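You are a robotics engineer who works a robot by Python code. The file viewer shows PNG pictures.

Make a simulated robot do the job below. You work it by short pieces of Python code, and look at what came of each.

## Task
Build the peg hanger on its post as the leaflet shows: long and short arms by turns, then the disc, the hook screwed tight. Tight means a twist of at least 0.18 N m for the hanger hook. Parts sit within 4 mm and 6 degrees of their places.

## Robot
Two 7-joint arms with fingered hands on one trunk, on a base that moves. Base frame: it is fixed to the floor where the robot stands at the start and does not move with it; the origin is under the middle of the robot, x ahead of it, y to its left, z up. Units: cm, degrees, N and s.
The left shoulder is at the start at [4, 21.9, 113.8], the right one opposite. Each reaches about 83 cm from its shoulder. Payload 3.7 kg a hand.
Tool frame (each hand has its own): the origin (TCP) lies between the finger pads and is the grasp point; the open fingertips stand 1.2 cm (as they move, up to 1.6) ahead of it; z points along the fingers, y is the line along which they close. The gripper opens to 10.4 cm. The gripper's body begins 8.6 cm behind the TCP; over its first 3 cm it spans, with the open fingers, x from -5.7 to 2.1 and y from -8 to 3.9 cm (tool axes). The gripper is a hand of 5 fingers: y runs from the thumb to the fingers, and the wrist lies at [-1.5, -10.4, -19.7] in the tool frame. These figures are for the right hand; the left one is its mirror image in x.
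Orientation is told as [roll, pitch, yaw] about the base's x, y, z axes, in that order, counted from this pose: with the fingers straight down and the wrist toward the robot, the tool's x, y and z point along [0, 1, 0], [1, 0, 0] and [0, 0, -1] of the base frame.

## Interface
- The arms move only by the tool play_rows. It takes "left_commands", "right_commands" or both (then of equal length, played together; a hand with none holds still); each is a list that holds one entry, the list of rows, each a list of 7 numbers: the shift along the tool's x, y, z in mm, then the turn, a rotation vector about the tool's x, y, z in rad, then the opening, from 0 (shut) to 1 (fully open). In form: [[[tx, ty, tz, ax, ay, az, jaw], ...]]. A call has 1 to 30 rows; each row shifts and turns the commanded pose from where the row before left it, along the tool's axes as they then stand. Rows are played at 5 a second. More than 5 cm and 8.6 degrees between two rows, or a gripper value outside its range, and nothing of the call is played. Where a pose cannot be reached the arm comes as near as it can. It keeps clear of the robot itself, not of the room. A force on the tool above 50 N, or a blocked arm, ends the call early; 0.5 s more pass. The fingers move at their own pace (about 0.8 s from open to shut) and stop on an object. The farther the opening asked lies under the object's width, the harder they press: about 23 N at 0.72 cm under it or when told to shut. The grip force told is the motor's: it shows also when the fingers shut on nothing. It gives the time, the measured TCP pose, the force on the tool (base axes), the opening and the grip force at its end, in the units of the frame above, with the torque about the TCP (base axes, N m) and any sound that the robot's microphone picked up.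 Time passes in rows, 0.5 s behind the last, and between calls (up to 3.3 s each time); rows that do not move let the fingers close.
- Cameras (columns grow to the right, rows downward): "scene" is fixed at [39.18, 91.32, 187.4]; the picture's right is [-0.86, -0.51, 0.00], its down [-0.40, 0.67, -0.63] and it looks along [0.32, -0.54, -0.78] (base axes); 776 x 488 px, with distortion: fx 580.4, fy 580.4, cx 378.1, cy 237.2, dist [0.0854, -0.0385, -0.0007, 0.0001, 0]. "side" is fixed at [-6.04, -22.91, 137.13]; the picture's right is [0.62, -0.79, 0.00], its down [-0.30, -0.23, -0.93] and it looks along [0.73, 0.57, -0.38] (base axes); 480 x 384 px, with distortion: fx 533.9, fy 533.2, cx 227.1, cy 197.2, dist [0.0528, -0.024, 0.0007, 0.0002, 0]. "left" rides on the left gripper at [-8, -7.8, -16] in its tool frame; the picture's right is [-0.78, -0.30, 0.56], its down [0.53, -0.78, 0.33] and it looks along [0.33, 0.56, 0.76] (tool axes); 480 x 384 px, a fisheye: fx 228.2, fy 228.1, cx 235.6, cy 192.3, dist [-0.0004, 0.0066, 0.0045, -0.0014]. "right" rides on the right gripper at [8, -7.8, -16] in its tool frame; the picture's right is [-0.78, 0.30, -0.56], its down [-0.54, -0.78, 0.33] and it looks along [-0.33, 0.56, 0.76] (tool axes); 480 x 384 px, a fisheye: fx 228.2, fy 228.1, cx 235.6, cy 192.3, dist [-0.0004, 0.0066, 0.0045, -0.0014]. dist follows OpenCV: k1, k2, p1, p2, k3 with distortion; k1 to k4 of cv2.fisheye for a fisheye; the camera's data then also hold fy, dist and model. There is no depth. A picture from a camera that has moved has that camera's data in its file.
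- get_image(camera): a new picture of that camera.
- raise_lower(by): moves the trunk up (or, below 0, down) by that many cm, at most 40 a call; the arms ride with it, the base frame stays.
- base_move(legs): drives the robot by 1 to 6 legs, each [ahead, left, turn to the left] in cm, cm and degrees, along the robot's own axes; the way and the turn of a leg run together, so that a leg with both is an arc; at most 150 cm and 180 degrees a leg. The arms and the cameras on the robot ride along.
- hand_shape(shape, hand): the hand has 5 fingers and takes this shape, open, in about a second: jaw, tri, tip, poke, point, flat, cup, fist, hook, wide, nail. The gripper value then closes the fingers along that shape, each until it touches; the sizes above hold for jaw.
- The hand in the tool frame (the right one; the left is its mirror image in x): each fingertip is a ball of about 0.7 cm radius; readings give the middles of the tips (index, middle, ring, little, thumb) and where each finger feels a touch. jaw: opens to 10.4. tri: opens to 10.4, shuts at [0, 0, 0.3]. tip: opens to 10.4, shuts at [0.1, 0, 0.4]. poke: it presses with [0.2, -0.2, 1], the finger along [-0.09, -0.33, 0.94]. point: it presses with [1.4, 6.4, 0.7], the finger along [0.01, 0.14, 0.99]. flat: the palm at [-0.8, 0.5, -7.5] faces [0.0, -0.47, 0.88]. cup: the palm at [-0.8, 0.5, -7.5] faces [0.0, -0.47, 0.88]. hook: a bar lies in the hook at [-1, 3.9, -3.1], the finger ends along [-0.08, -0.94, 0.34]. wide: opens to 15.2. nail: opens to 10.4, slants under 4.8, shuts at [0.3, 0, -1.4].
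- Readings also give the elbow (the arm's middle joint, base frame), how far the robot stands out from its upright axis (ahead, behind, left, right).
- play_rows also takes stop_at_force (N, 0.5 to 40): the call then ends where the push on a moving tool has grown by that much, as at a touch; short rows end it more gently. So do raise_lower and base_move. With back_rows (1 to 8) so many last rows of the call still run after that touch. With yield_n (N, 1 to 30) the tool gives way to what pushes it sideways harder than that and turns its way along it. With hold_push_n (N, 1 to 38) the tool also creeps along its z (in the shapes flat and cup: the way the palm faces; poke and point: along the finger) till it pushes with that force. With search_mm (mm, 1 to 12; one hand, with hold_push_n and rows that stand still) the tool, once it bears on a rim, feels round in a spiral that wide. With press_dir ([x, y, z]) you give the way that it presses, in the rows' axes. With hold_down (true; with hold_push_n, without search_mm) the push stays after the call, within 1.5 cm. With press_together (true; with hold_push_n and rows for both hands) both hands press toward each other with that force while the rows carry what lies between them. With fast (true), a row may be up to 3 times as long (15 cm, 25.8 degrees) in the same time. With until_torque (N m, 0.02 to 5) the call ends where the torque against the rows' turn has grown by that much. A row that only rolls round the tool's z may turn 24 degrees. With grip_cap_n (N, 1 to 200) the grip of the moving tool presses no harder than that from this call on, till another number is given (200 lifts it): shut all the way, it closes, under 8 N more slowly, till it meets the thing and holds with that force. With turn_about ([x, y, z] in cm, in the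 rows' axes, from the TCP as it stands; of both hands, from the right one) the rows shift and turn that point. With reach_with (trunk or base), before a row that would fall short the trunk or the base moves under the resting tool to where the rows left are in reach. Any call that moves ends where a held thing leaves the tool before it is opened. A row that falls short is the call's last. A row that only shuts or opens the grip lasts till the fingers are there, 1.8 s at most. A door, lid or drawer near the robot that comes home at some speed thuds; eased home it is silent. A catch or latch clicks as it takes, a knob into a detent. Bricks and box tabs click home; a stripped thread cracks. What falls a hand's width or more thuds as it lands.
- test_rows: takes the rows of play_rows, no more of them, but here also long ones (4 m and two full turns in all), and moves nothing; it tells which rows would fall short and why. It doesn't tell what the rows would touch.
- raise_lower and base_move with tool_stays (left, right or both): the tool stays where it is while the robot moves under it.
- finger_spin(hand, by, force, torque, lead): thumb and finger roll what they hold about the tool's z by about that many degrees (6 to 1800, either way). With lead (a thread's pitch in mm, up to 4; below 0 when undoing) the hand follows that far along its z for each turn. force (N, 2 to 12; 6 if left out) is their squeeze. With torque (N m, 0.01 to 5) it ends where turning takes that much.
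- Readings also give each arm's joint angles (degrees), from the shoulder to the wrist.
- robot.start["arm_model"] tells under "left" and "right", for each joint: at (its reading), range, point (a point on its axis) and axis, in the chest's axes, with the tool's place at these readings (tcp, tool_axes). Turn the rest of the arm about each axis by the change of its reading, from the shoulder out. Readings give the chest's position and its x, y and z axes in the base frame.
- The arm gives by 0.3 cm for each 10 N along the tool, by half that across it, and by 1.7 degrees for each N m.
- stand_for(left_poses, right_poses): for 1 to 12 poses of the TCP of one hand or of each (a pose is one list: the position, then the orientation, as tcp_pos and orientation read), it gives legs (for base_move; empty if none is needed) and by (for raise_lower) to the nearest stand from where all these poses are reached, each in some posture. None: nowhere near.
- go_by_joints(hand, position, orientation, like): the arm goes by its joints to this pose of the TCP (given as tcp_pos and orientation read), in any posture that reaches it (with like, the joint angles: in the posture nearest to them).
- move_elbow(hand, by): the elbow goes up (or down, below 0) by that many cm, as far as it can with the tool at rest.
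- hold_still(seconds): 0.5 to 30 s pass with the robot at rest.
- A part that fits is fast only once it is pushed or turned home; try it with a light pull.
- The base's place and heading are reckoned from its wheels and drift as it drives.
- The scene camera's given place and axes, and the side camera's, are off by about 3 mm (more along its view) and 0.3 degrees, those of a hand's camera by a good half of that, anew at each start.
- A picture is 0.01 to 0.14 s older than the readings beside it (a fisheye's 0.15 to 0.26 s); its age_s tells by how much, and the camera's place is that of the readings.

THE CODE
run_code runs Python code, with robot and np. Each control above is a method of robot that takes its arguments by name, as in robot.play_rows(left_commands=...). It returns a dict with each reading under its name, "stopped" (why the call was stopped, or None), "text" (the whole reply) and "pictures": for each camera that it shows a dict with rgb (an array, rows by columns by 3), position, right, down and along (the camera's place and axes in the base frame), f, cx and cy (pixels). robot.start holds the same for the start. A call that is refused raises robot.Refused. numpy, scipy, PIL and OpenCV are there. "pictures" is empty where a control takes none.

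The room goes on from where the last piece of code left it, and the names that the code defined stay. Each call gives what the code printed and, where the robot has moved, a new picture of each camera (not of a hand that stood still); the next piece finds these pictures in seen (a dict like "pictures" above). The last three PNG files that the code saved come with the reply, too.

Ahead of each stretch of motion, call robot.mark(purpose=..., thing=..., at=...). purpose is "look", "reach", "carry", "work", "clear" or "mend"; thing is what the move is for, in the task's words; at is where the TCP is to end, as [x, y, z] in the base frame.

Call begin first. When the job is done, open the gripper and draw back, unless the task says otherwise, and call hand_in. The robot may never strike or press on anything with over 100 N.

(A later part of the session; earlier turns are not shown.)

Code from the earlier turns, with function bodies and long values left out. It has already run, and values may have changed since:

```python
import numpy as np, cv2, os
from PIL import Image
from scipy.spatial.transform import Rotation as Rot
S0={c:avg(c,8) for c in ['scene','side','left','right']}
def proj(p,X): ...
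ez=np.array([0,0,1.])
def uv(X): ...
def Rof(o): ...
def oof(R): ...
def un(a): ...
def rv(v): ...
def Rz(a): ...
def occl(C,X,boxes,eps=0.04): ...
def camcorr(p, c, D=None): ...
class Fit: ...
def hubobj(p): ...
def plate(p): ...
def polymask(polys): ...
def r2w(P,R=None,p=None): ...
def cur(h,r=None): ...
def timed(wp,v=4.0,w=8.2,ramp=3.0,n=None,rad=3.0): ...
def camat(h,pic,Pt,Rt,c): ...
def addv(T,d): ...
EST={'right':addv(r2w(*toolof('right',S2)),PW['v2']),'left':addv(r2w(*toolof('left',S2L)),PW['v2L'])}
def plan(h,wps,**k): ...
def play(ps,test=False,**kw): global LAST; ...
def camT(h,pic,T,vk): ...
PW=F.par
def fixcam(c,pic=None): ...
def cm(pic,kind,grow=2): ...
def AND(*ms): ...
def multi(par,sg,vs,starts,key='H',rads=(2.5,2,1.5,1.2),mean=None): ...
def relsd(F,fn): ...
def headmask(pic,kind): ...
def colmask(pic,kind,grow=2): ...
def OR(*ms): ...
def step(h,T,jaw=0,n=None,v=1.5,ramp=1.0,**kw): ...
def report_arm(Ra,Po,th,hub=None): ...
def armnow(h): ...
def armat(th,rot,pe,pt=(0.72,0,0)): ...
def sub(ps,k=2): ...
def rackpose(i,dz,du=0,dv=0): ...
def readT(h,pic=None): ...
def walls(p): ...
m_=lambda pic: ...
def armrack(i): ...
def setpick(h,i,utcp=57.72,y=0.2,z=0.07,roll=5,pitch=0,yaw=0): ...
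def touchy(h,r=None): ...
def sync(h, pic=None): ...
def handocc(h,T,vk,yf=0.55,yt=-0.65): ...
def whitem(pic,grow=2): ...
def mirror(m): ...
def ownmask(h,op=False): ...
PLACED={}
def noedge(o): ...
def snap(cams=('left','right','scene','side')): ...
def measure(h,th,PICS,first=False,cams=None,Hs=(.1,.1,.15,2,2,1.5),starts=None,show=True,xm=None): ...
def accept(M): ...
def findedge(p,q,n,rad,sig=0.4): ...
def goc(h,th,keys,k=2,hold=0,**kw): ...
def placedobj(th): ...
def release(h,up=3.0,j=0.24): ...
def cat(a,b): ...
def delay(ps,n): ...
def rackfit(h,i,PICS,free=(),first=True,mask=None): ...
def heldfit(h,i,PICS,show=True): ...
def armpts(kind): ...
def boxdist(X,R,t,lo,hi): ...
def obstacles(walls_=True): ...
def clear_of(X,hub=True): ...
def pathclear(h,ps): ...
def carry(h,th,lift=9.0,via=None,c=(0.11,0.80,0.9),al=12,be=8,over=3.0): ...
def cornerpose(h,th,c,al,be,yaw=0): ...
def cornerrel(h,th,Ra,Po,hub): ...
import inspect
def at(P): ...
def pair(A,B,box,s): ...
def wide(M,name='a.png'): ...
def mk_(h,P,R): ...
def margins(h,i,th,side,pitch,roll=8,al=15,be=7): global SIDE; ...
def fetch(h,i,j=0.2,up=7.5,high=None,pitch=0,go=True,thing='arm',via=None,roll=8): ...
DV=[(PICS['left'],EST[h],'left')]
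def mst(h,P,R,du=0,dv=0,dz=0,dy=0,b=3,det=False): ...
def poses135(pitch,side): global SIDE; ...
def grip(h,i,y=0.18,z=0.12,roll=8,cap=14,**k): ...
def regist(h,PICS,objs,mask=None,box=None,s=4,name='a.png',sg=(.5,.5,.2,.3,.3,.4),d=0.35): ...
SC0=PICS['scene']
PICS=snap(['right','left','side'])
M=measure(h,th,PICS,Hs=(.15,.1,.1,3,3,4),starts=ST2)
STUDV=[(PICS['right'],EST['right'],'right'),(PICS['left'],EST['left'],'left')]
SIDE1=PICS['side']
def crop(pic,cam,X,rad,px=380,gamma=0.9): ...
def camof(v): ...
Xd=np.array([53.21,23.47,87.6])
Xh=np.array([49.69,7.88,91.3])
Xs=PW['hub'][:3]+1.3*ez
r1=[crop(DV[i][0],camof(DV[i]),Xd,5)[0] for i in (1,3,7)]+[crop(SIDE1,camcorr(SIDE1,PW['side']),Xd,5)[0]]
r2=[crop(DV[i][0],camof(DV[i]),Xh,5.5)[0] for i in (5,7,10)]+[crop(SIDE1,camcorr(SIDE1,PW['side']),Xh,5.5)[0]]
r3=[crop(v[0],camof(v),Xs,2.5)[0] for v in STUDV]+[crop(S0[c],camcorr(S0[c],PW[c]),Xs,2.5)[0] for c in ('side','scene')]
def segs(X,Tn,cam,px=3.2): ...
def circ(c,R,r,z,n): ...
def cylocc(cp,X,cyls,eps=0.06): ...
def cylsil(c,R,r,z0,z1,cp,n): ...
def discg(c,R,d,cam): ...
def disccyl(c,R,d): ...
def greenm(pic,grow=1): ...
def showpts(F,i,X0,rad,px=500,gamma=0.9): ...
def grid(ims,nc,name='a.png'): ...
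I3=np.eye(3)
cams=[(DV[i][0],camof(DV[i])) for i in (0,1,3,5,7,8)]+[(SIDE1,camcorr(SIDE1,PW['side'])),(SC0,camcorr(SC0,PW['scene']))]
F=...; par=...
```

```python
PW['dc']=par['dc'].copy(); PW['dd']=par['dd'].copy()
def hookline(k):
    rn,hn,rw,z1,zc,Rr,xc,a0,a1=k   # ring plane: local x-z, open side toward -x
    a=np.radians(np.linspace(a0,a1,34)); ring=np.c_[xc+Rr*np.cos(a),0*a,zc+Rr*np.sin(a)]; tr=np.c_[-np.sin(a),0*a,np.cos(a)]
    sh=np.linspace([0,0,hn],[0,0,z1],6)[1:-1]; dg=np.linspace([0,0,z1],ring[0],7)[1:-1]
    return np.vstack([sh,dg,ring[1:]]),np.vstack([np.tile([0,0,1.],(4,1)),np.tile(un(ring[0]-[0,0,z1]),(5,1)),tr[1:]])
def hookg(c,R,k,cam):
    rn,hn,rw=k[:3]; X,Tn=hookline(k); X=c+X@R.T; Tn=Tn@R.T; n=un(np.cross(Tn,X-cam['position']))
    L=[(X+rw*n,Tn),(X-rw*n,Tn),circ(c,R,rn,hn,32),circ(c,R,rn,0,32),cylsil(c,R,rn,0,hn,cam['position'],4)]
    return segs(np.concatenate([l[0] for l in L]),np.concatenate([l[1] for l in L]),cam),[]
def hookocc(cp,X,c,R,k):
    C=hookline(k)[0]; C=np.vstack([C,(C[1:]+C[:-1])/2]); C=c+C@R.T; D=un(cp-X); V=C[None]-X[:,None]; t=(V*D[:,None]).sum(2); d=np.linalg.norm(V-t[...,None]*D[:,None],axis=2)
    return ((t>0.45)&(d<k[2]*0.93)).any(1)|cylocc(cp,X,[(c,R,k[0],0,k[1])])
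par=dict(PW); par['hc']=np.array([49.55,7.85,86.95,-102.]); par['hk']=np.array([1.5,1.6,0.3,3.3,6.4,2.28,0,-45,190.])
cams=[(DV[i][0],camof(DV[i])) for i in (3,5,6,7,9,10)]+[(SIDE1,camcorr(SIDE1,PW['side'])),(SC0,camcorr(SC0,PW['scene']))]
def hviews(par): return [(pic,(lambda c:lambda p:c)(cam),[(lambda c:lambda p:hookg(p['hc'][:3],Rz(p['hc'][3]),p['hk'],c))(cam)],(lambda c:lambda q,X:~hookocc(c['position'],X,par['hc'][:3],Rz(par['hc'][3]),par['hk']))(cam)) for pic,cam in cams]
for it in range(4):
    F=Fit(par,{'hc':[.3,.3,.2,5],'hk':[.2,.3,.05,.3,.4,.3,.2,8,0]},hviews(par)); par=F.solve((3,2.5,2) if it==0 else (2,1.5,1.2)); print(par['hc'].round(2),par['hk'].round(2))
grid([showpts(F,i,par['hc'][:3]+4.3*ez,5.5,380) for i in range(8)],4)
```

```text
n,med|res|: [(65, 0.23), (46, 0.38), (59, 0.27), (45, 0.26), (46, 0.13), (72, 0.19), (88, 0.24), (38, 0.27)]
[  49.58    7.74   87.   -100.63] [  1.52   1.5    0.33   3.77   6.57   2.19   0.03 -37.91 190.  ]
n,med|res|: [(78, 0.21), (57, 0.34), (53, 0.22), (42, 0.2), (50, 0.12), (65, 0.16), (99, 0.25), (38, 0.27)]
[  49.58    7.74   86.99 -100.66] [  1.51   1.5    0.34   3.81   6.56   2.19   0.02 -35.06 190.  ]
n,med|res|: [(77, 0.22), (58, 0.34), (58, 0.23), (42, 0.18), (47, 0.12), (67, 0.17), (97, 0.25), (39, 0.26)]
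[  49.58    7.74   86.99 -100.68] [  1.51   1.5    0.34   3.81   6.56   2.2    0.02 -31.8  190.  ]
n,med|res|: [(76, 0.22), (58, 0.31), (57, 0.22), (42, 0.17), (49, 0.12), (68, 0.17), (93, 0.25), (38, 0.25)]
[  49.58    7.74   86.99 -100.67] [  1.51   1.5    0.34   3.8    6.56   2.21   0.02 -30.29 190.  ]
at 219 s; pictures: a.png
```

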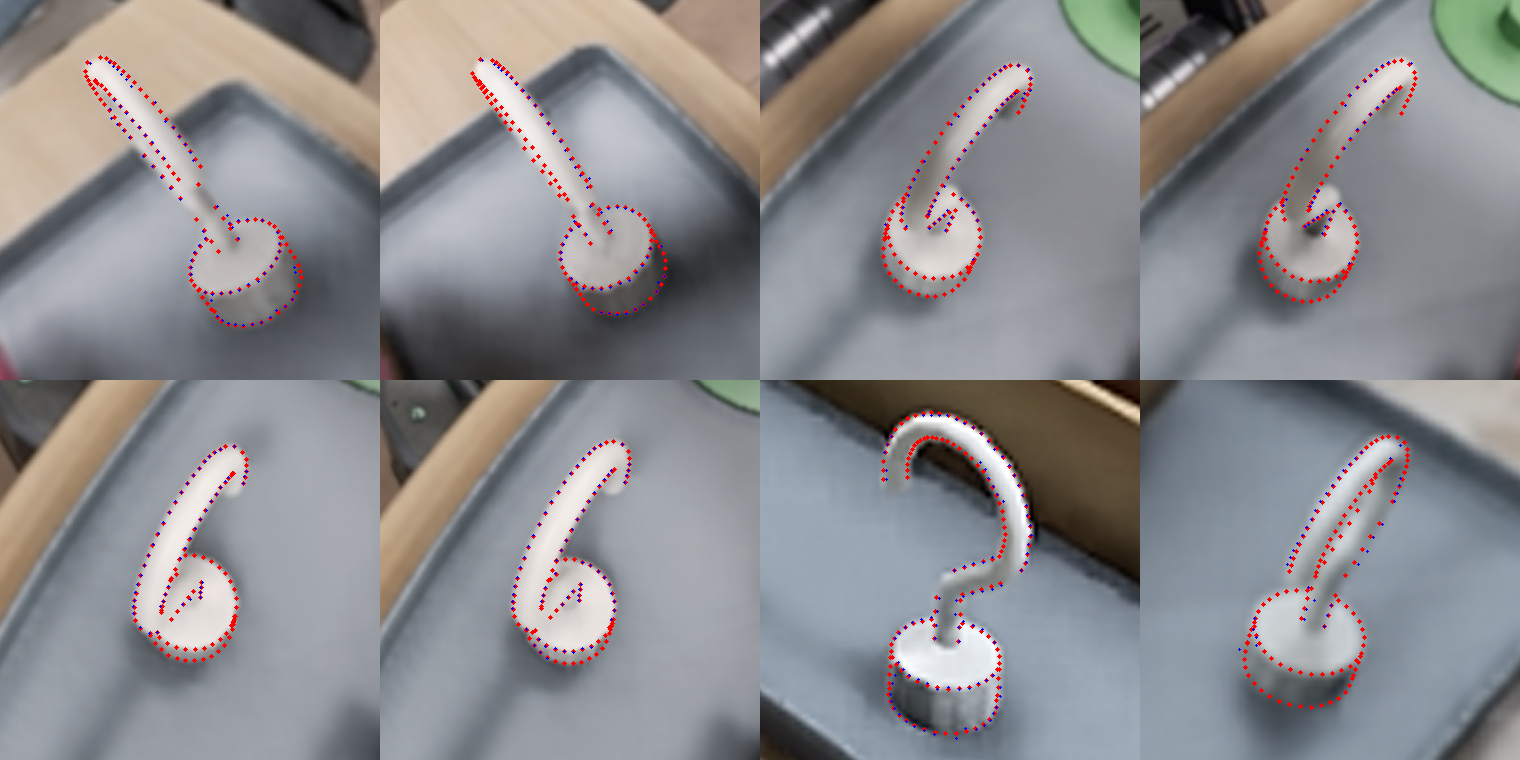

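```python
PW['hc']=par['hc'].copy(); PW['hk']=par['hk'].copy()
h='right'; sync(h); P,R=EST[h]; P1=P+0.1*ez
Rd=Rof([0,0,25]); Pd=np.array([PW['dc'][0]+0.04,PW['dc'][1],88.55]); Pp=Pd+2.6*ez
ps=timed([(P1,R,0.24),(P1+6*ez,R,0.24,3.0),(np.r_[Pp[:2],97],Rd,0.44,4.0),(Pp,Rd,0.44)],v=3.8,w=8.2,ramp=3)
for x in ps[::2]: print(np.round(np.r_[uv(x[0])],1), np.round(oof(x[1]),1), round(x[2],2),mk_(h,x[0],x[1]))
r=play({h:ps+[(Pd,Rd,0.44)]},test=True)
if 'every row' in r['text']:
    robot.mark(purpose='clear',thing='last arm seated in the hub',at=at(P1))
    play({h:[(P,R,0),(P1,R,0.24),(P1,R,0.24)]})
    robot.mark(purpose='reach',thing='disc on the tray',at=at(Pd))
    r=play({h:ps+[ps[-1]]}); print(r['right_fingertips'])
    PICS=snap()
```

```text
[54.9 61.4 95.6] [  3.3  -5.8 -57. ] 0.24 26
[54.9 61.4 98. ] [  3.3  -5.8 -57. ] 0.24 26
[ 54.   57.9 101.1] [  2.5  -5.4 -47. ] 0.26 28
[ 52.7  52.5 100.2] [  1.4  -4.6 -31.5] 0.3 30
[51.4 47.1 99.3] [  0.6  -3.5 -16. ] 0.34 35
[50.  41.7 98.5] [ 0.1 -2.3 -0.5] 0.38 45
[48.7 36.3 97.6] [-0.1 -0.9 14.9] 0.42 53
[47.8 32.8 93.5] [ 0.  0. 25.] 0.44 49
[47.8 32.8 91.1] [ 0.  0. 25.] 0.44 51
17 rows; every row is in reach
stopped: None t 220.2 base [22.25, 62.62, -11.0] chest [22.54, 62.83, 113.65]
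right [65.15, 49.62, 95.63] [3.3, -5.8, -57.4] F [0.3, -0.4, -0.4] M [-0.01, 0.03, 0.02] w 2.4 g 0.0 q [113.2, 8.2, -112.0, 109.1, 78.1, -98.3, 144.1]
  est-read [0.17 0.07 0.01] [ 0.02 -0.03  0.08]
   ["right joints allow a turn about the tool's z of: [40.0, -100.0]"]
stopped: None t 224.8 base [22.25, 62.61, -11.0] chest [22.29, 62.77, 113.87]
right [52.73, 22.78, 90.93] [0.0, -0.3, 24.7] F [-0.5, -0.1, -0.4] M [-0.04, -0.01, -0.02] w 4.49 g 0.2 q [116.6, 94.4, -122.3, 124.2, 89.4, -49.3, -7.0]
  est-read [0.25 0.2  0.22] [-0.13  0.27 -0.04]
   ["right joints allow a turn about the tool's z of: [150.0, -180.0]"]
[[0.94, 3.09, 0.43], [-0.82, 2.86, 0.34], [-2.54, -0.69, -5.58], [-3.61, -0.81, -6.23], [0.03, -3.05, 0.27]]
at 225 s; pictures: scene, right, side
```

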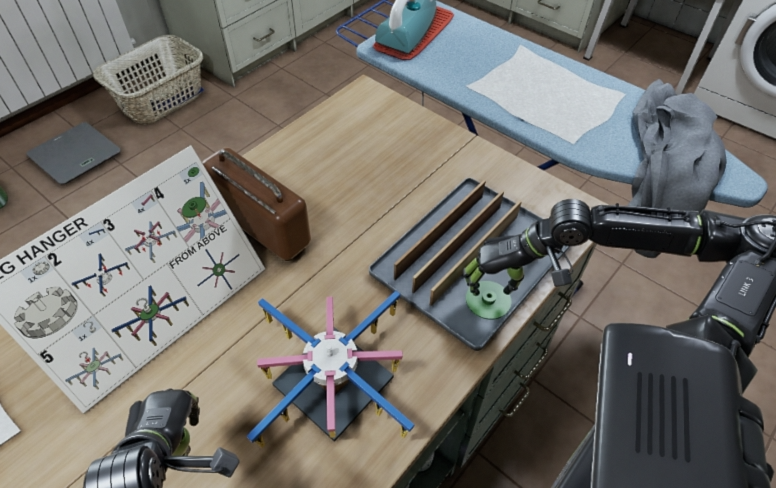

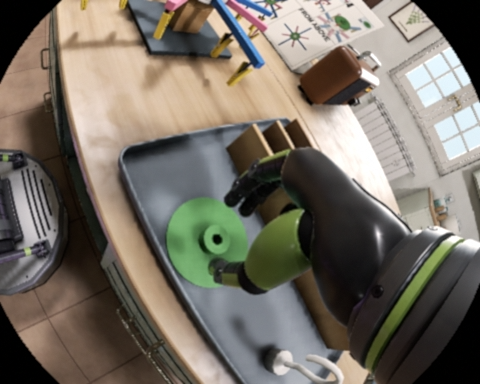

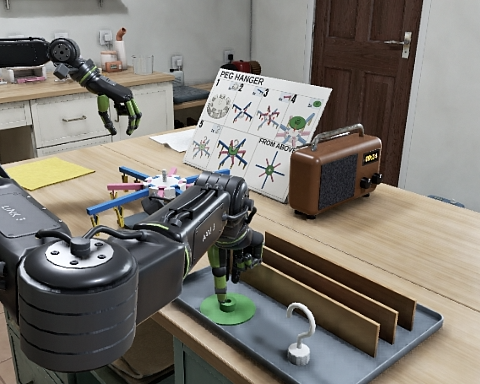

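```python
T=EST[h]; pic=PICS[h]; par=dict(PW); par['v']=np.zeros(6); cf=camT(h,pic,T,'v'); cam0=cf(par)
mk=polymask([[(205,255),(235,255),(250,232),(246,215),(224,208),(225,190),(260,155),(300,140),(480,200),(480,384),(340,384),(310,285),(255,298),(210,285)]])
msk=lambda q,X: mk(q,X)&~cylocc(cam0['position'],X,disccyl(PW['dc'],I3,PW['dd']))
vs=[(pic,cf,[lambda p:discg(p['dc'],I3,p['dd'],cam0),walls],msk)]
F=multi(par,{'v':[.4,.4,.25,.25,.25,.25]},vs,[[0]*6,[.3,0,0,0,0,0],[-.3,0,0,0,0,0],[0,.3,0,0,0,0],[0,-.3,0,0,0,0]],key='v',rads=(4,3,2,1.5,1.2)); print(F.par['v'].round(2),F.sd['v'].round(2))
grid([showpts(F,0,PW['dc']+ez,9,800)],1)
```

```text
75.0 [-0.24  0.24  0.11  0.01 -0.04  0.02]
   75.0 [-0.24  0.24  0.11  0.01 -0.04  0.02]
   75.0 [-0.24  0.24  0.11  0.01 -0.04  0.02]
   75.0 [-0.24  0.24  0.11  0.01 -0.04  0.02]
   16.8 [-0.05 -0.09 -0.06  0.02 -0.03 -0.04]
[-0.24  0.24  0.11  0.01 -0.04  0.02] [0.05 0.03 0.06 0.23 0.22 0.11]
at 225 s; pictures: a.png
```

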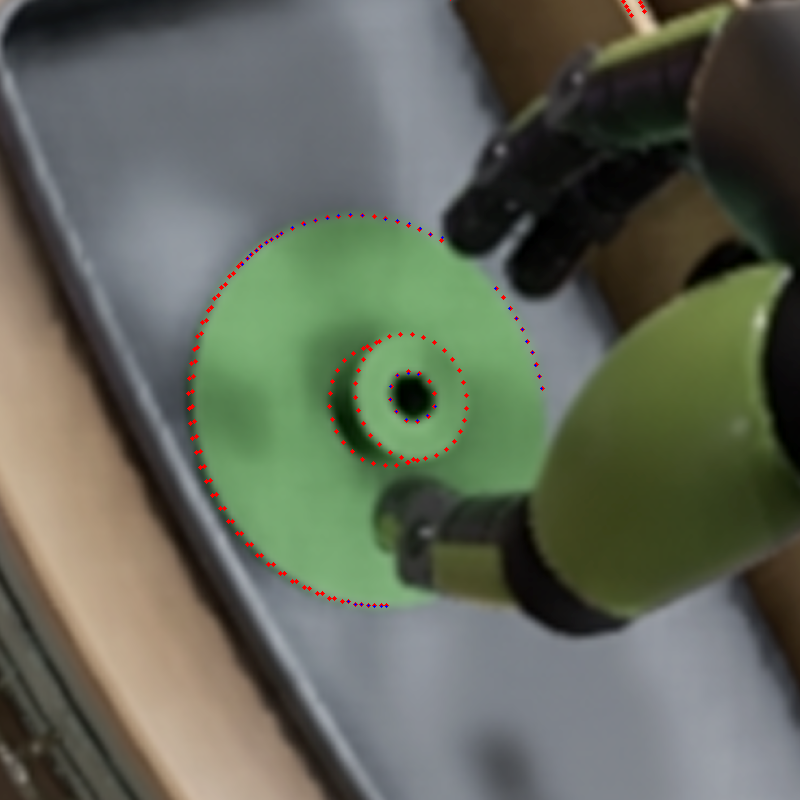

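```python
EST[h]=addv(T,F.par['v']); DV.append((pic,EST[h],'right'))
Pd=np.array([PW['dc'][0],PW['dc'][1],88.50])-0.05*Rd[:,1]; j=0.44
ps=[EST[h]+(j,),(Pd+1.7*ez,Rd,j),(Pd+0.7*ez,Rd,j),(Pd+0.15*ez,Rd,j),(Pd,Rd,j),(Pd,Rd,0.0),(Pd,Rd,0.0)]
r=play({h:ps},stop_at_force=5,grip_cap_n=14); print(r[h+'_fingertips'],r.get(h+'_touch'))
PICS=snap()
```

```text
stopped: None t 228.2 base [22.25, 62.61, -11.0] chest [22.29, 62.77, 113.87]
right [53.01, 22.65, 88.3] [0.0, -0.3, 24.7] F [0.1, 1.1, -0.2] M [0.05, 0.02, 0.01] w 1.92 g 11.3 q [113.2, 93.0, -124.7, 122.5, 87.4, -43.8, -7.6]
  est-read [-0.12  0.31  0.2 ] [-0.13  0.27 -0.04]
   ["right joints allow a turn about the tool's z of: [150.0, -180.0]"]
[[0.83, 1.51, 0.45], [-0.93, 1.4, 0.39], [-2.46, -0.67, -6.11], [-3.53, -0.78, -6.65], [-0.03, -1.98, 0.25]] [[0.65, 1.03, 0.48], [-0.75, 0.99, 0.47], None, None, [0.12, -1.5, 0.28]]
at 228 s; pictures: scene, right, side
```

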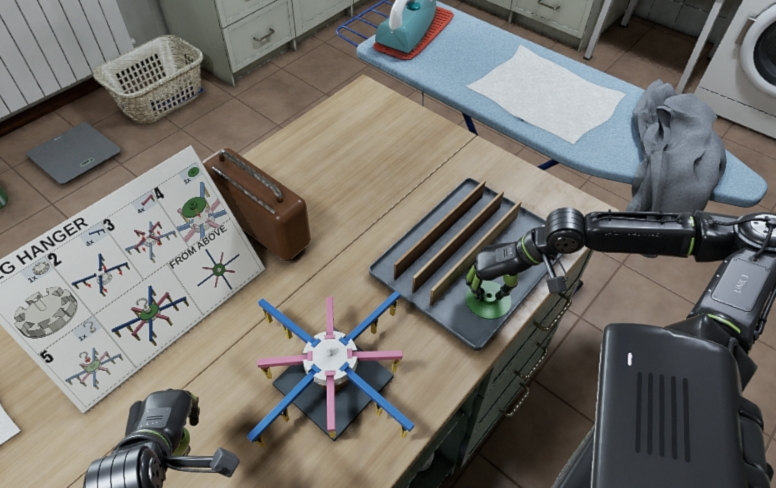

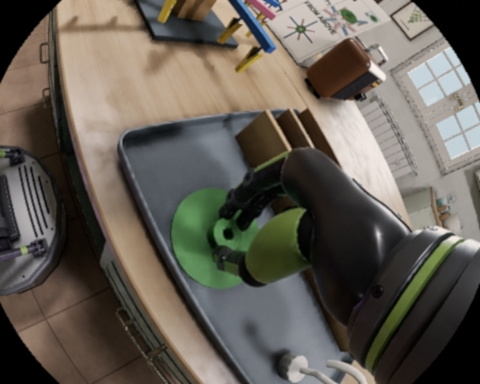

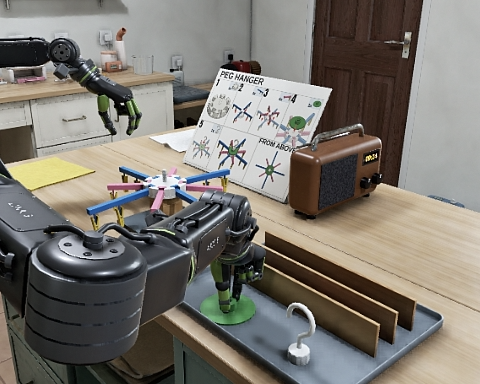

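```python
sync(h); P,R=EST[h]; HD=np.array([0,-0.15,1.5,0,0,0.])   # disc's bottom centre and tilt in the tool frame
FL=np.diag([1,-1,-1.])
def discpose(T,H): return T[0]+T[1]@H[:3],T[1]@rv(H[3:])@FL
def tool_for(c,R,H): return c-R@H[:3]
Re=Rof([0,0,-12]); hub=PW['hub'][:3]; Pe=tool_for(hub+3.45*ez,Re,HD)
ps=plan(h,[(P+11*ez,R,0,5.0),(Pe+2.2*ez,Re,0,2.0),(Pe,Re,0)],v=3.8,w=8.2,ramp=3)
for x in ps[::2]: print(np.round(np.r_[uv(x[0])],1), np.round(oof(x[1]),1),mk_(h,x[0],x[1]))
r=play({h:ps+[(Pe-3.5*ez,Re,0)]},test=True)
if 'every row' in r['text']:
    robot.mark(purpose='carry',thing='disc onto the stud',at=at(Pe-3.45*ez))
    r=play({h:ps+[ps[-1]]}); print(r[h+'_fingertips'],r.get(h+'_touch'))
    PICS=snap()
```

```text
[47.7 32.8 88.5] [ 0.  -0.2 25. ] 52
[47.7 32.8 90.9] [ 0.  -0.2 25. ] 52
[47.9 33.3 97.4] [ 0.  -0.2 24.4] 51
[ 50.   39.2 100.4] [ 0.  -0.2 18. ] 50
[ 52.4  45.9 101.3] [ 0.  -0.1 10.5] 49
[ 54.8  52.7 102.3] [ 0.  -0.1  3.1] 45
[ 57.1  59.4 103.2] [ 0.  -0.  -4.3] 42
[ 59.3  65.6 103.9] [  0.   -0.  -11.1] 40
[ 59.6  66.4 102. ] [  0.   0. -12.] 38
17 rows; every row is in reach
stopped: None t 232.5 base [22.25, 62.61, -11.0] chest [22.51, 62.86, 113.69]
right [70.94, 53.32, 101.47] [0.1, 0.0, -12.3] F [-1.3, 0.5, -0.8] M [0.01, 0.0, 0.0] w 1.89 g 14.2 q [117.3, 16.5, -107.2, 102.5, 76.0, -73.4, 90.5]
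  est-read [-0.02  0.37  0.48] [-0.1   0.02 -0.04]
   ["right joints allow a turn about the tool's z of: [110.0, -160.0]"]
[[0.83, 1.51, 0.45], [-0.93, 1.4, 0.39], [-2.53, -0.54, -6.56], [-3.75, -0.51, -7.1], [-0.1, -2.07, 0.31]] [[0.59, 1.09, 0.38], [-0.7, 1.02, 0.47], None, None, [0.04, -1.5, 0.24]]
at 233 s; pictures: scene, right, side
```

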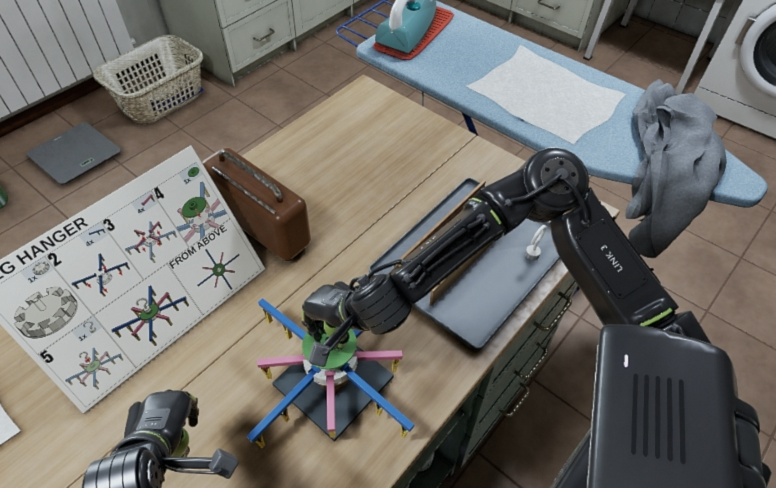

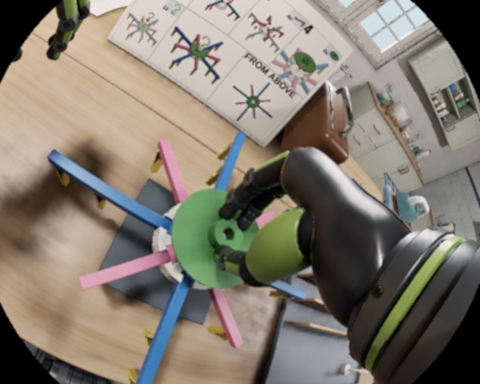

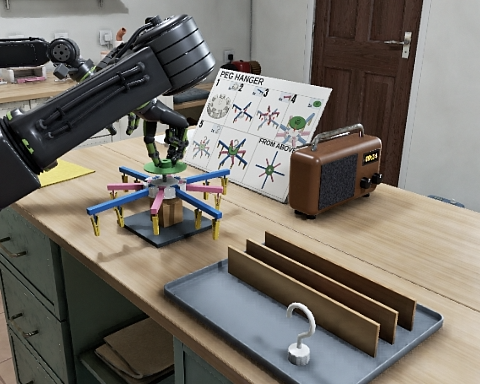

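```python
mkR=polymask([[(208,250),(235,245),(245,232),(240,222),(216,218),(220,198),(255,160),(300,140),(480,200),(480,384),(340,384),(310,275),(255,290),(212,272)]])
def measdisc(PICS,c0,r0=(0,0),cams=None,rad=(3,2.5,2,1.5),starts=None):
    cams=cams or list(PICS); T=EST['right']; To=EST['left']; par=dict(PW); par['v']=np.zeros(6); par['vo']=np.zeros(6); par['dc']=np.array(c0,float); par['dr']=np.array(r0,float)
    Rq=lambda p: rv([p['dr'][0],p['dr'][1],0]); oc=handocc('right',T,'v',1.0,-1.5); pl=[noedge(placedobj(t)) for t in PLACED]; st={'p':par}
    vd=[];vh=[]
    for c in cams:
        pic=PICS[c]; cf=camT('right',pic,T,'v') if c=='right' else camT('left',pic,To,'vo') if c=='left' else fixcam(c,pic); cam0=cf(par)
        vis=(lambda cam0:lambda q,X:~cylocc(cam0['position'],X,disccyl(st['p']['dc'],Rq(st['p']),PW['dd'])))(cam0)
        own=mkR if c=='right' else ownmask('left') if c=='left' else (lambda q,X:np.ones(len(q),bool))
        nb=(lambda a,b,g:(lambda q,X:~a(q,X)&~b(q,X)&~g(q,X)))(cm(pic,0,2),cm(pic,1,2),greenm(pic,2))
        vd.append((pic,cf,[(lambda cam0:lambda p:discg(p['dc'],Rq(p),p['dd'],cam0))(cam0)]+([] if c=='right' else [oc]),AND(vis,own,greenm(pic,2))))
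        vh.append((pic,cf,[hubobj]+([plate] if c in('right','left') else [])+pl+([] if c=='right' else [oc]),AND(vis,own,nb) if c in('right','left') else AND(vis,nb,whitem(pic))))
    if 'right' in cams:
        par=multi(par,{'v':[.4,.4,.3,.25,.25,.25]},[vh[cams.index('right')]],[[0]*6,[.25,0,0,0,0,0],[-.25,0,0,0,0,0],[0,.25,0,0,0,0],[0,-.25,0,0,0,0]] if starts else [[0]*6],key='v',rads=(4,3,2,1.5)).par
        par['dc']=par['dc']+par['v'][:3]; st['p']=par
    m0=dict(par); m0['v']=np.zeros(6)
    F=Fit(par,{'dc':[.4,.4,.4],'dr':[3,3]},vd); par=F.solve((4,3,2),verbose=False); st['p']=par
    F=Fit(par,{'dc':[.4,.4,.4],'dr':[3,3],'v':[.3]*6,'vo':[.1]*6,'hub':[.04,.04,.02,.7]},vd+vh,mean=m0); p=F.solve((2,1.5,1.2)); st['p']=p
    print('disc-hub',(p['dc']-p['hub'][:3]).round(3),F.sd['dc'].round(2),'tilt',p['dr'].round(1),'v',p['v'].round(2),'hub',(p['hub']-PW['hub']).round(2))
    ims=[]
    for i in range(len(cams)):
        a=showpts(F,i,p['dc']-ez,6.5,600); b=showpts(F,i+len(cams),p['dc']-ez,6.5,600); m=((b[...,0]==255)&(b[...,1]==0))|((b[...,2]==255)&(b[...,1]==0)); a[m]=b[m]; ims.append(a)
    grid(ims,2); Tn=addv(T,p['v'])
    H=np.r_[Tn[1].T@(p['dc']-Tn[0]),np.degrees(Rot.from_matrix(Tn[1].T@Rq(p)@Rz(0)@FL).as_rotvec())]; print('in tool',H[:3].round(2),'axis',(Tn[1].T@Rq(p)[:,2]).round(3))
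    return p,Tn
c0,_=discpose(EST[h],HD)
p,Tn=measdisc(PICS,c0,starts=True)
```

```text
58.5 [ 0.07 -0.2  -0.32  0.    0.02  0.2 ]
   58.4 [ 0.07 -0.21 -0.32  0.    0.02  0.2 ]
   58.5 [ 0.07 -0.2  -0.32  0.    0.02  0.2 ]
   58.4 [ 0.07 -0.21 -0.32  0.    0.02  0.2 ]
   58.5 [ 0.07 -0.2  -0.32  0.    0.02  0.2 ]
n,med|res|: [(40, 0.12), (50, 0.21), (25, 0.53), (25, 0.34), (96, 0.17), (74, 0.17), (7, 0.24), (4, 0.48)]
disc-hub [ 0.058 -0.175  3.206] [0.03 0.04 0.04] tilt [-0.2  1.3] v [ 0.03 -0.2  -0.25  0.02 -0.07  0.24] hub [-0.02  0.01 -0.    0.08]
in tool [ 0.03 -0.15  1.5 ] axis [ 0.009  0.023 -1.   ]
at 233 s; pictures: a.png
```

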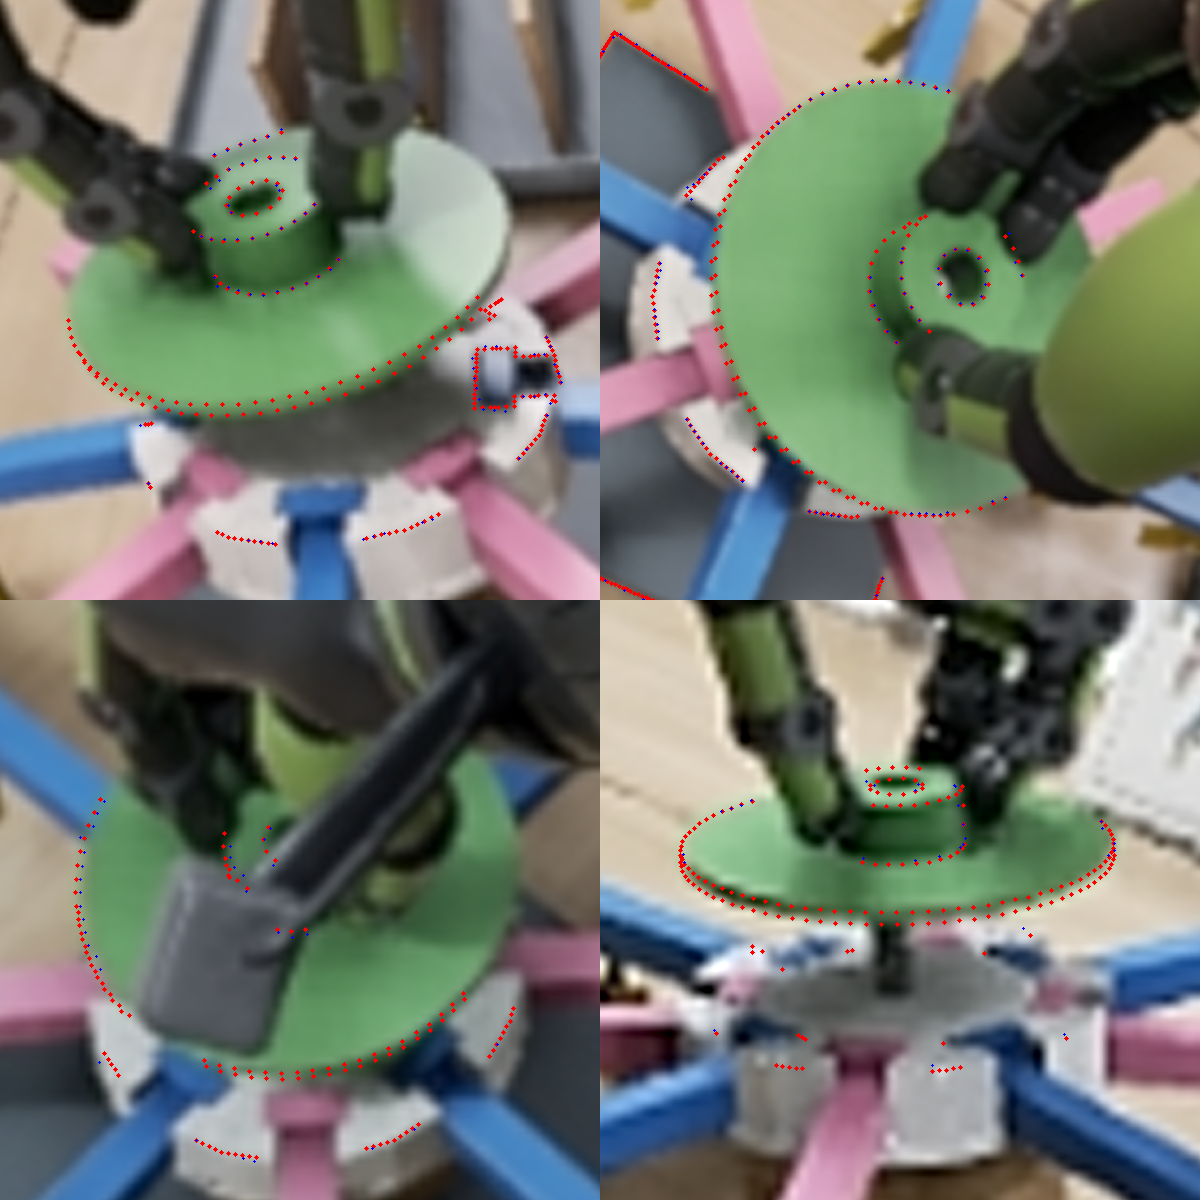

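```python
EST[h]=Tn; PW['hub']=p['hub'].copy(); hub=PW['hub'][:3]
Rdisc=rv([p['dr'][0],p['dr'][1],0]); dloc=Tn[1].T@(p['dc']-Tn[0]); Rn_=Rdisc.T@Tn[1]
def tdisc(dx,dy,z): return (hub+np.array([dx,dy,z])-Rn_@dloc,Rn_,0)
ps=[EST[h]+(0,),tdisc(0.02,-0.06,3.1),tdisc(0,-0.02,2.95),tdisc(0,-0.02,2.75),tdisc(0,-0.02,2.55),tdisc(0,-0.02,2.35),tdisc(0,-0.02,2.1),tdisc(0,-0.02,1.9)]
r=play({h:ps},stop_at_force=2.5); print(r[h+'_fingertips'],r.get(h+'_touch'))
PICS=snap()
if r['stopped']: EST[h]=(r2w(cur(h)[0])+np.array([0.01,0.17,0.23]),EST[h][1])
p,Tn=measdisc(PICS,EST[h][0]+Rn_@dloc)
```

```text
stopped: None t 234.3 base [22.25, 62.61, -11.0] chest [22.49, 62.86, 113.69]
right [71.05, 53.57, 100.4] [0.6, -1.2, -12.4] F [-2.1, -1.1, -0.3] M [-0.03, 0.04, -0.01] w 1.95 g 13.8 q [116.1, 16.3, -108.1, 104.0, 72.6, -72.6, 93.6]
  est-read [-0.19  0.07 -0.  ] [-0.12 -0.12  0.29]
   ["right joints allow a turn about the tool's z of: [120.0, -170.0]"]
[[0.83, 1.51, 0.45], [-0.93, 1.4, 0.39], [-2.53, -0.54, -6.56], [-3.75, -0.51, -7.1], [-0.1, -2.07, 0.31]] [[0.67, 1.05, 0.4], [-0.68, 1.0, 0.48], None, None, [0.0, -1.55, 0.29]]
   57.9 [ 0.12 -0.06 -0.    0.01 -0.07  0.09]
n,med|res|: [(37, 0.14), (52, 0.25), (26, 0.14), (24, 0.11), (82, 0.16), (79, 0.15), (10, 0.26), (7, 0.41)]
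disc-hub [ 0.05  -0.019  2.029] [0.03 0.03 0.04] tilt [0.  0.3] v [ 0.11 -0.04  0.05 -0.04 -0.07  0.12] hub [0.   0.01 0.   0.04]
in tool [ 0.07 -0.22  1.42] axis [ 0.009  0.029 -1.   ]
at 234 s; pictures: scene, right, side, a.png
```

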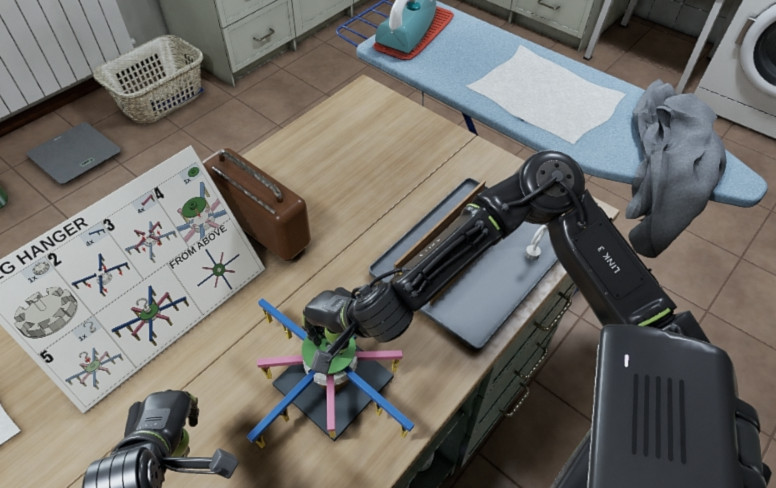

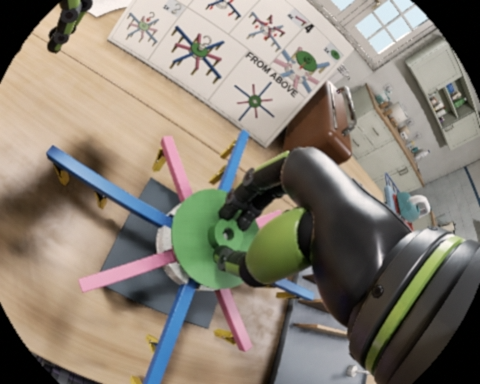

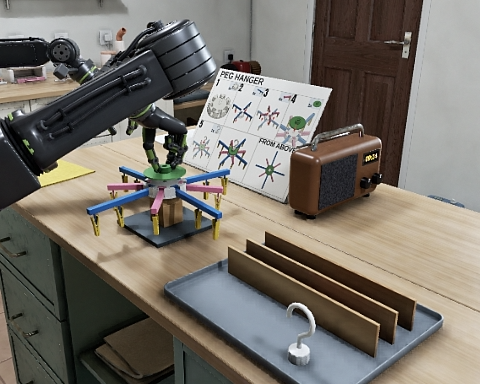

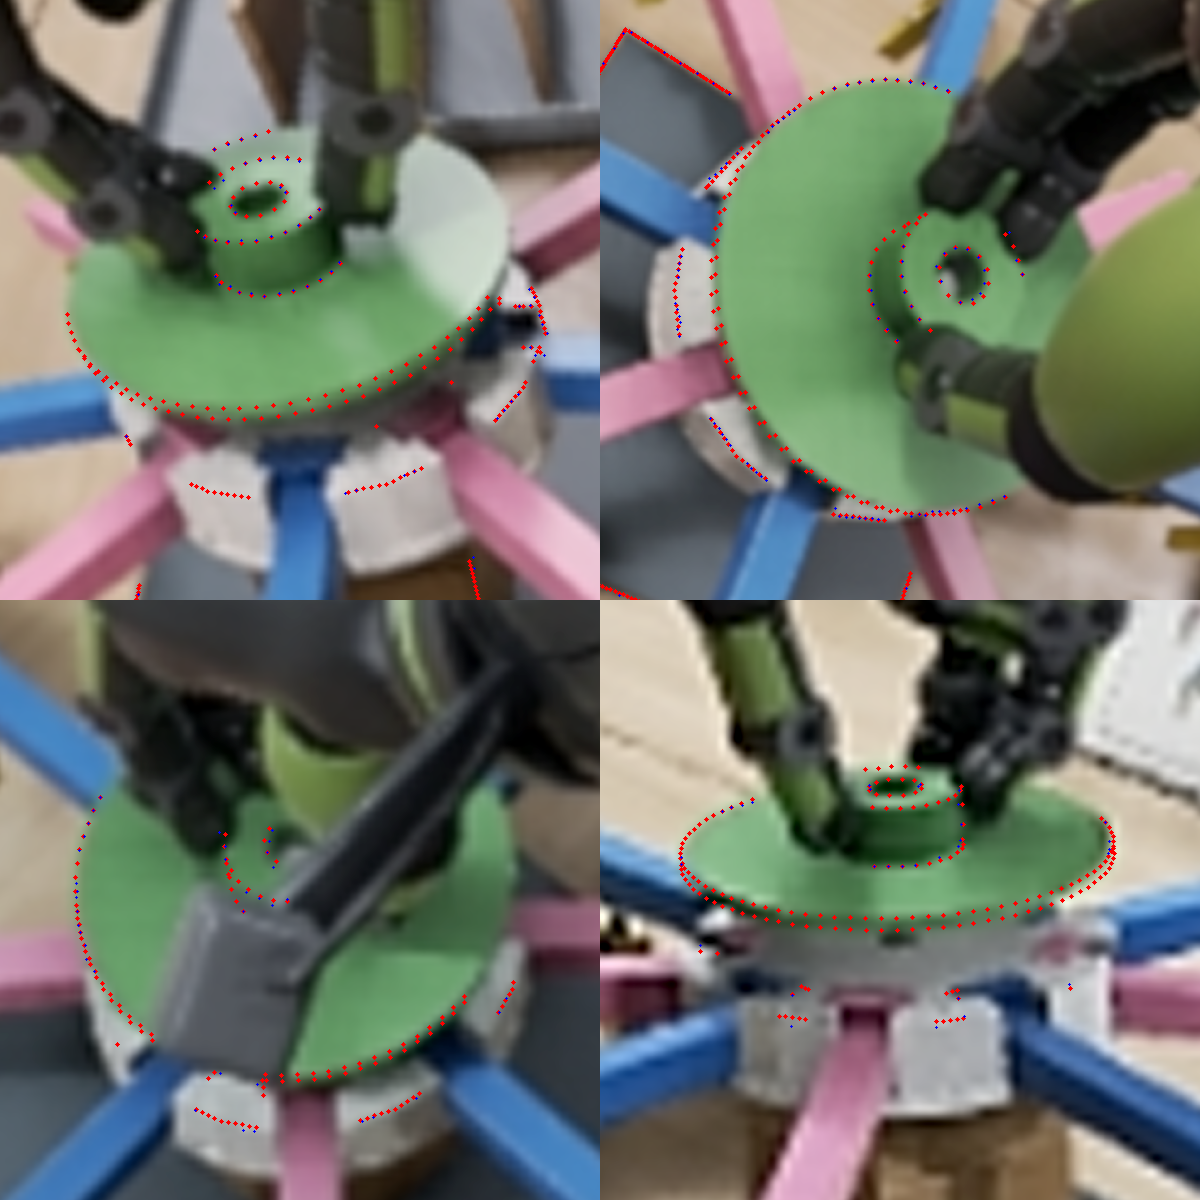

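```python
EST[h]=Tn; PW['hub']=p['hub'].copy(); hub=PW['hub'][:3]
Rdisc=rv([p['dr'][0],p['dr'][1],0]); dloc=Tn[1].T@(p['dc']-Tn[0]); Rn_=Tn[1]
ps=[EST[h]+(0,)]+[tdisc(0.0,-0.04,z) for z in (1.75,1.3,0.85,0.45,0.18,0.0,-0.12,-0.12)]
r=play({h:ps},stop_at_force=4); print(r[h+'_fingertips'],r.get(h+'_touch'))
PICS=snap()
if r['stopped']: EST[h]=(r2w(cur(h)[0])+np.array([-0.05,0.05,0.1]),EST[h][1])
p,Tn=measdisc(PICS,EST[h][0]+Rn_@dloc)
```

```text
stopped: stopped in row 8 (right hand): the force on the tool changed by as much as was asked; the commanded pose now lies on the row's line, as far along as the tool got t 236.7 base [22.25, 62.61, -11.0] chest [22.47, 62.85, 113.69]
right [71.12, 53.51, 98.54] [0.6, -1.2, -12.4] F [-1.3, 0.6, 1.7] M [-0.02, 0.05, 0.01] w 1.96 g 14.5 q [113.9, 16.1, -109.2, 104.5, 69.9, -72.0, 95.2]
  est-read [-0.2   0.07 -0.24] [-0.16 -0.19  0.41]
   ["right joints allow a turn about the tool's z of: [130.0, -170.0]", "stopped in row 8 (right hand): the force on the tool changed by as much as was asked; the commanded pose now lies on the row's line, as far along as the tool got"]
[[0.91, 1.37, 0.42], [-0.93, 1.4, 0.39], [-2.53, -0.54, -6.56], [-3.75, -0.51, -7.1], [-0.1, -2.07, 0.31]] [[0.64, 1.05, 0.39], [-0.74, 1.02, 0.32], None, None, [0.02, -1.52, 0.38]]
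   48.0 [-0.05 -0.   -0.19 -0.08 -0.06  0.09]
n,med|res|: [(37, 0.21), (46, 0.32), (23, 0.36), (20, 0.5), (69, 0.16), (62, 0.11), (3, 0.56), (0, 0)]
disc-hub [-0.021  0.011  0.189] [0.03 0.04 0.05] tilt [0.5 0.5] v [-0.02  0.   -0.21 -0.14 -0.02  0.07] hub [ 0.02  0.   -0.    0.03]
in tool [ 0.12 -0.36  1.23] axis [-0.     0.035 -0.999]
at 237 s; pictures: scene, right, side, a.png
```

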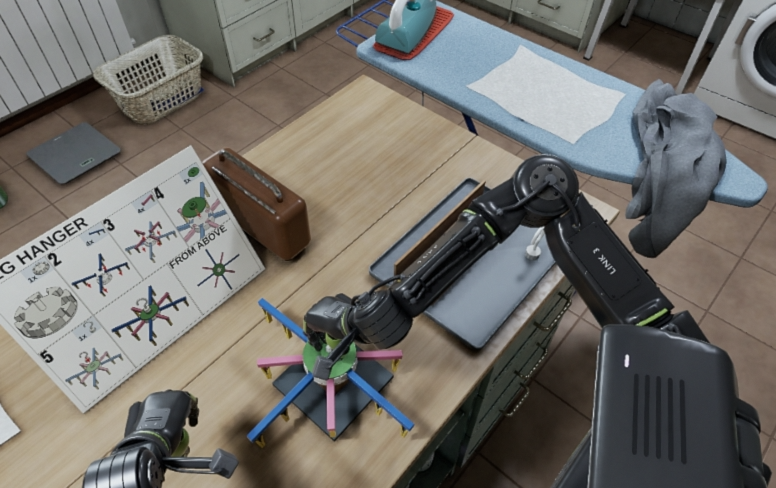

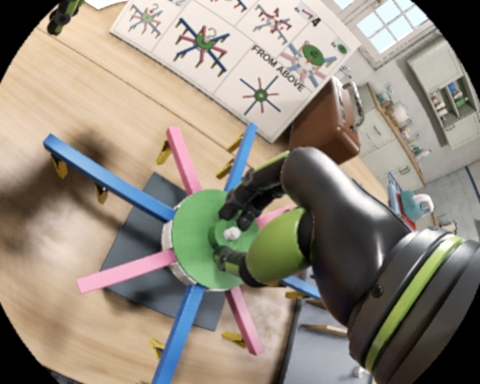

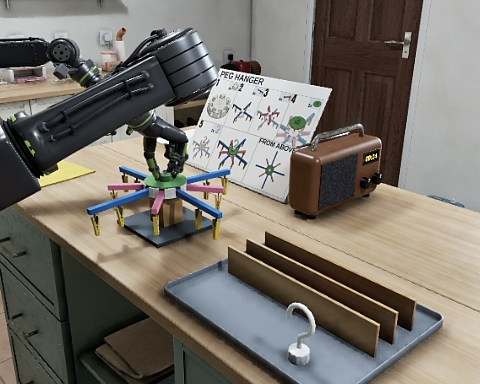

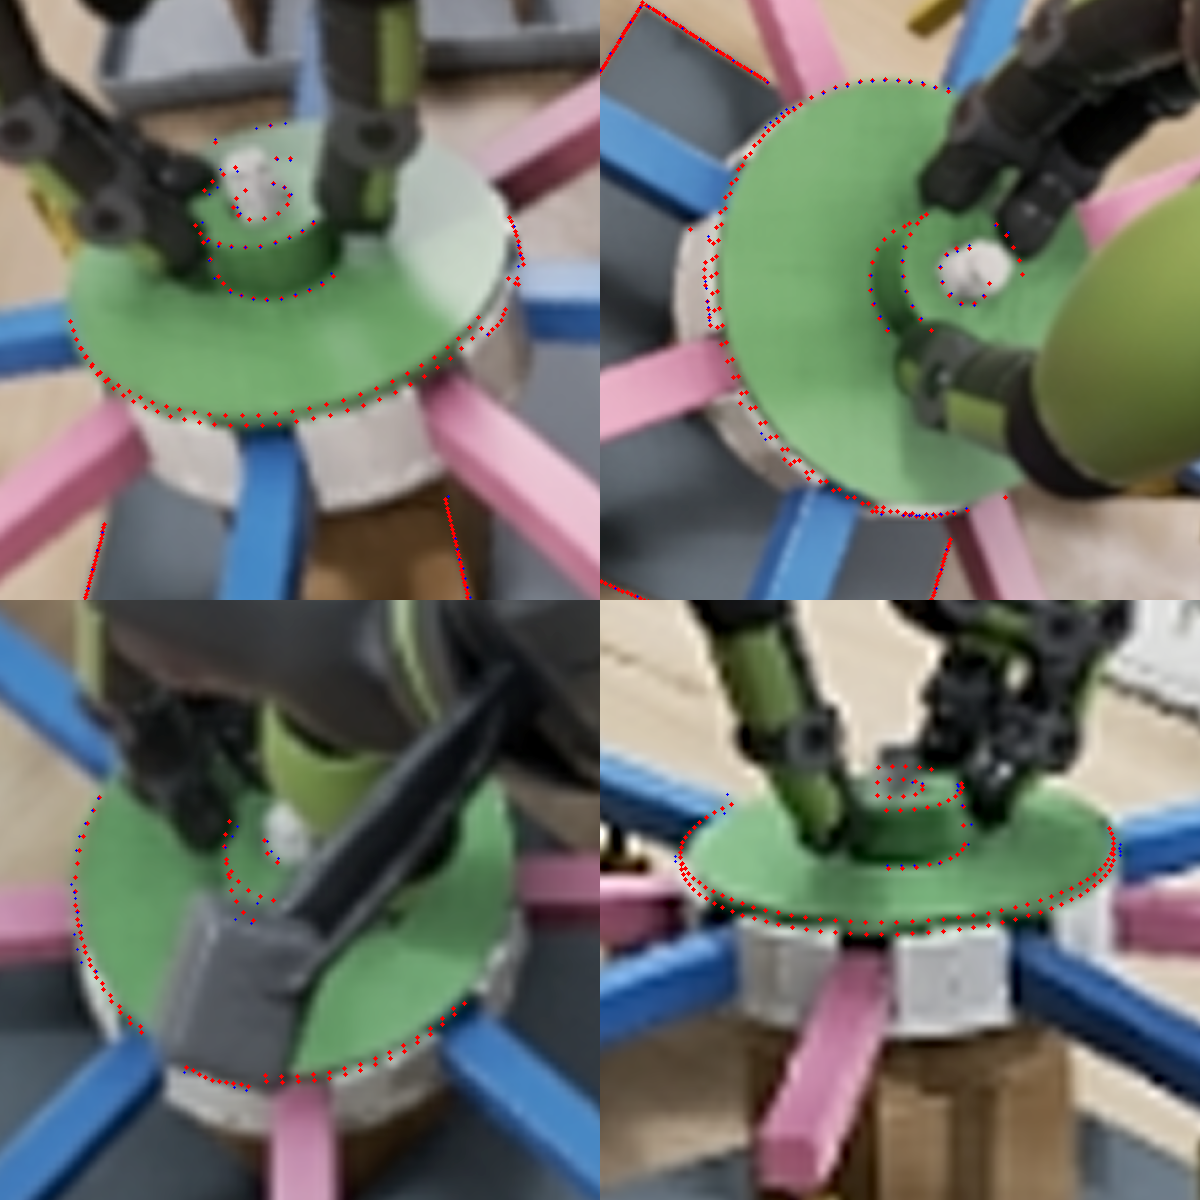

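```python
P,R=Tn; EST[h]=Tn
robot.mark(purpose='work',thing='disc, pressed flat on the hub',at=at(P-0.2*ez))
ps=[(P,R,0),(P-0.1*ez,R,0),(P-0.2*ez,R,0),(P-0.25*ez,R,0),(P-0.25*ez,R,0),(P-0.25*ez,R,0)]
r=play({h:ps},stop_at_force=7); print(r[h+'_fingertips'],r.get(h+'_touch'))
PICS=snap()
p,Tn=measdisc(PICS,hub+0.08*ez)
```

```text
stopped: None t 237.9 base [22.25, 62.62, -11.0] chest [22.49, 62.92, 113.83]
right [71.13, 53.51, 98.49] [0.7, -1.2, -12.3] F [-1.5, 0.9, 4.0] M [-0.03, 0.03, 0.01] w 1.92 g 13.8 q [113.8, 16.2, -109.3, 104.6, 69.7, -71.8, 95.3]
  est-read [-0.08  0.05 -0.31] [-0.4  -0.18  0.38]
   ["right joints allow a turn about the tool's z of: [130.0, -170.0]"]
[[0.91, 1.37, 0.42], [-0.95, 1.36, 0.26], [-2.53, -0.54, -6.56], [-3.75, -0.51, -7.1], [-0.1, -2.07, 0.31]] [[0.59, 1.16, 0.27], [-0.68, 1.07, 0.3], None, None, [-0.04, -1.45, 0.26]]
   46.5 [-0.02 -0.    0.22  0.05 -0.09  0.02]
n,med|res|: [(29, 0.29), (39, 0.27), (28, 0.36), (20, 0.39), (70, 0.17), (57, 0.11), (3, 0.4), (0, 0)]
disc-hub [-0.022  0.021  0.159] [0.03 0.04 0.05] tilt [0.5 0.3] v [ 0.    0.01  0.2   0.   -0.06 -0.01] hub [ 0.02  0.01 -0.    0.05]
in tool [ 0.12 -0.37  1.21] axis [-0.001  0.034 -0.999]
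at 238 s; pictures: scene, side, a.png
```

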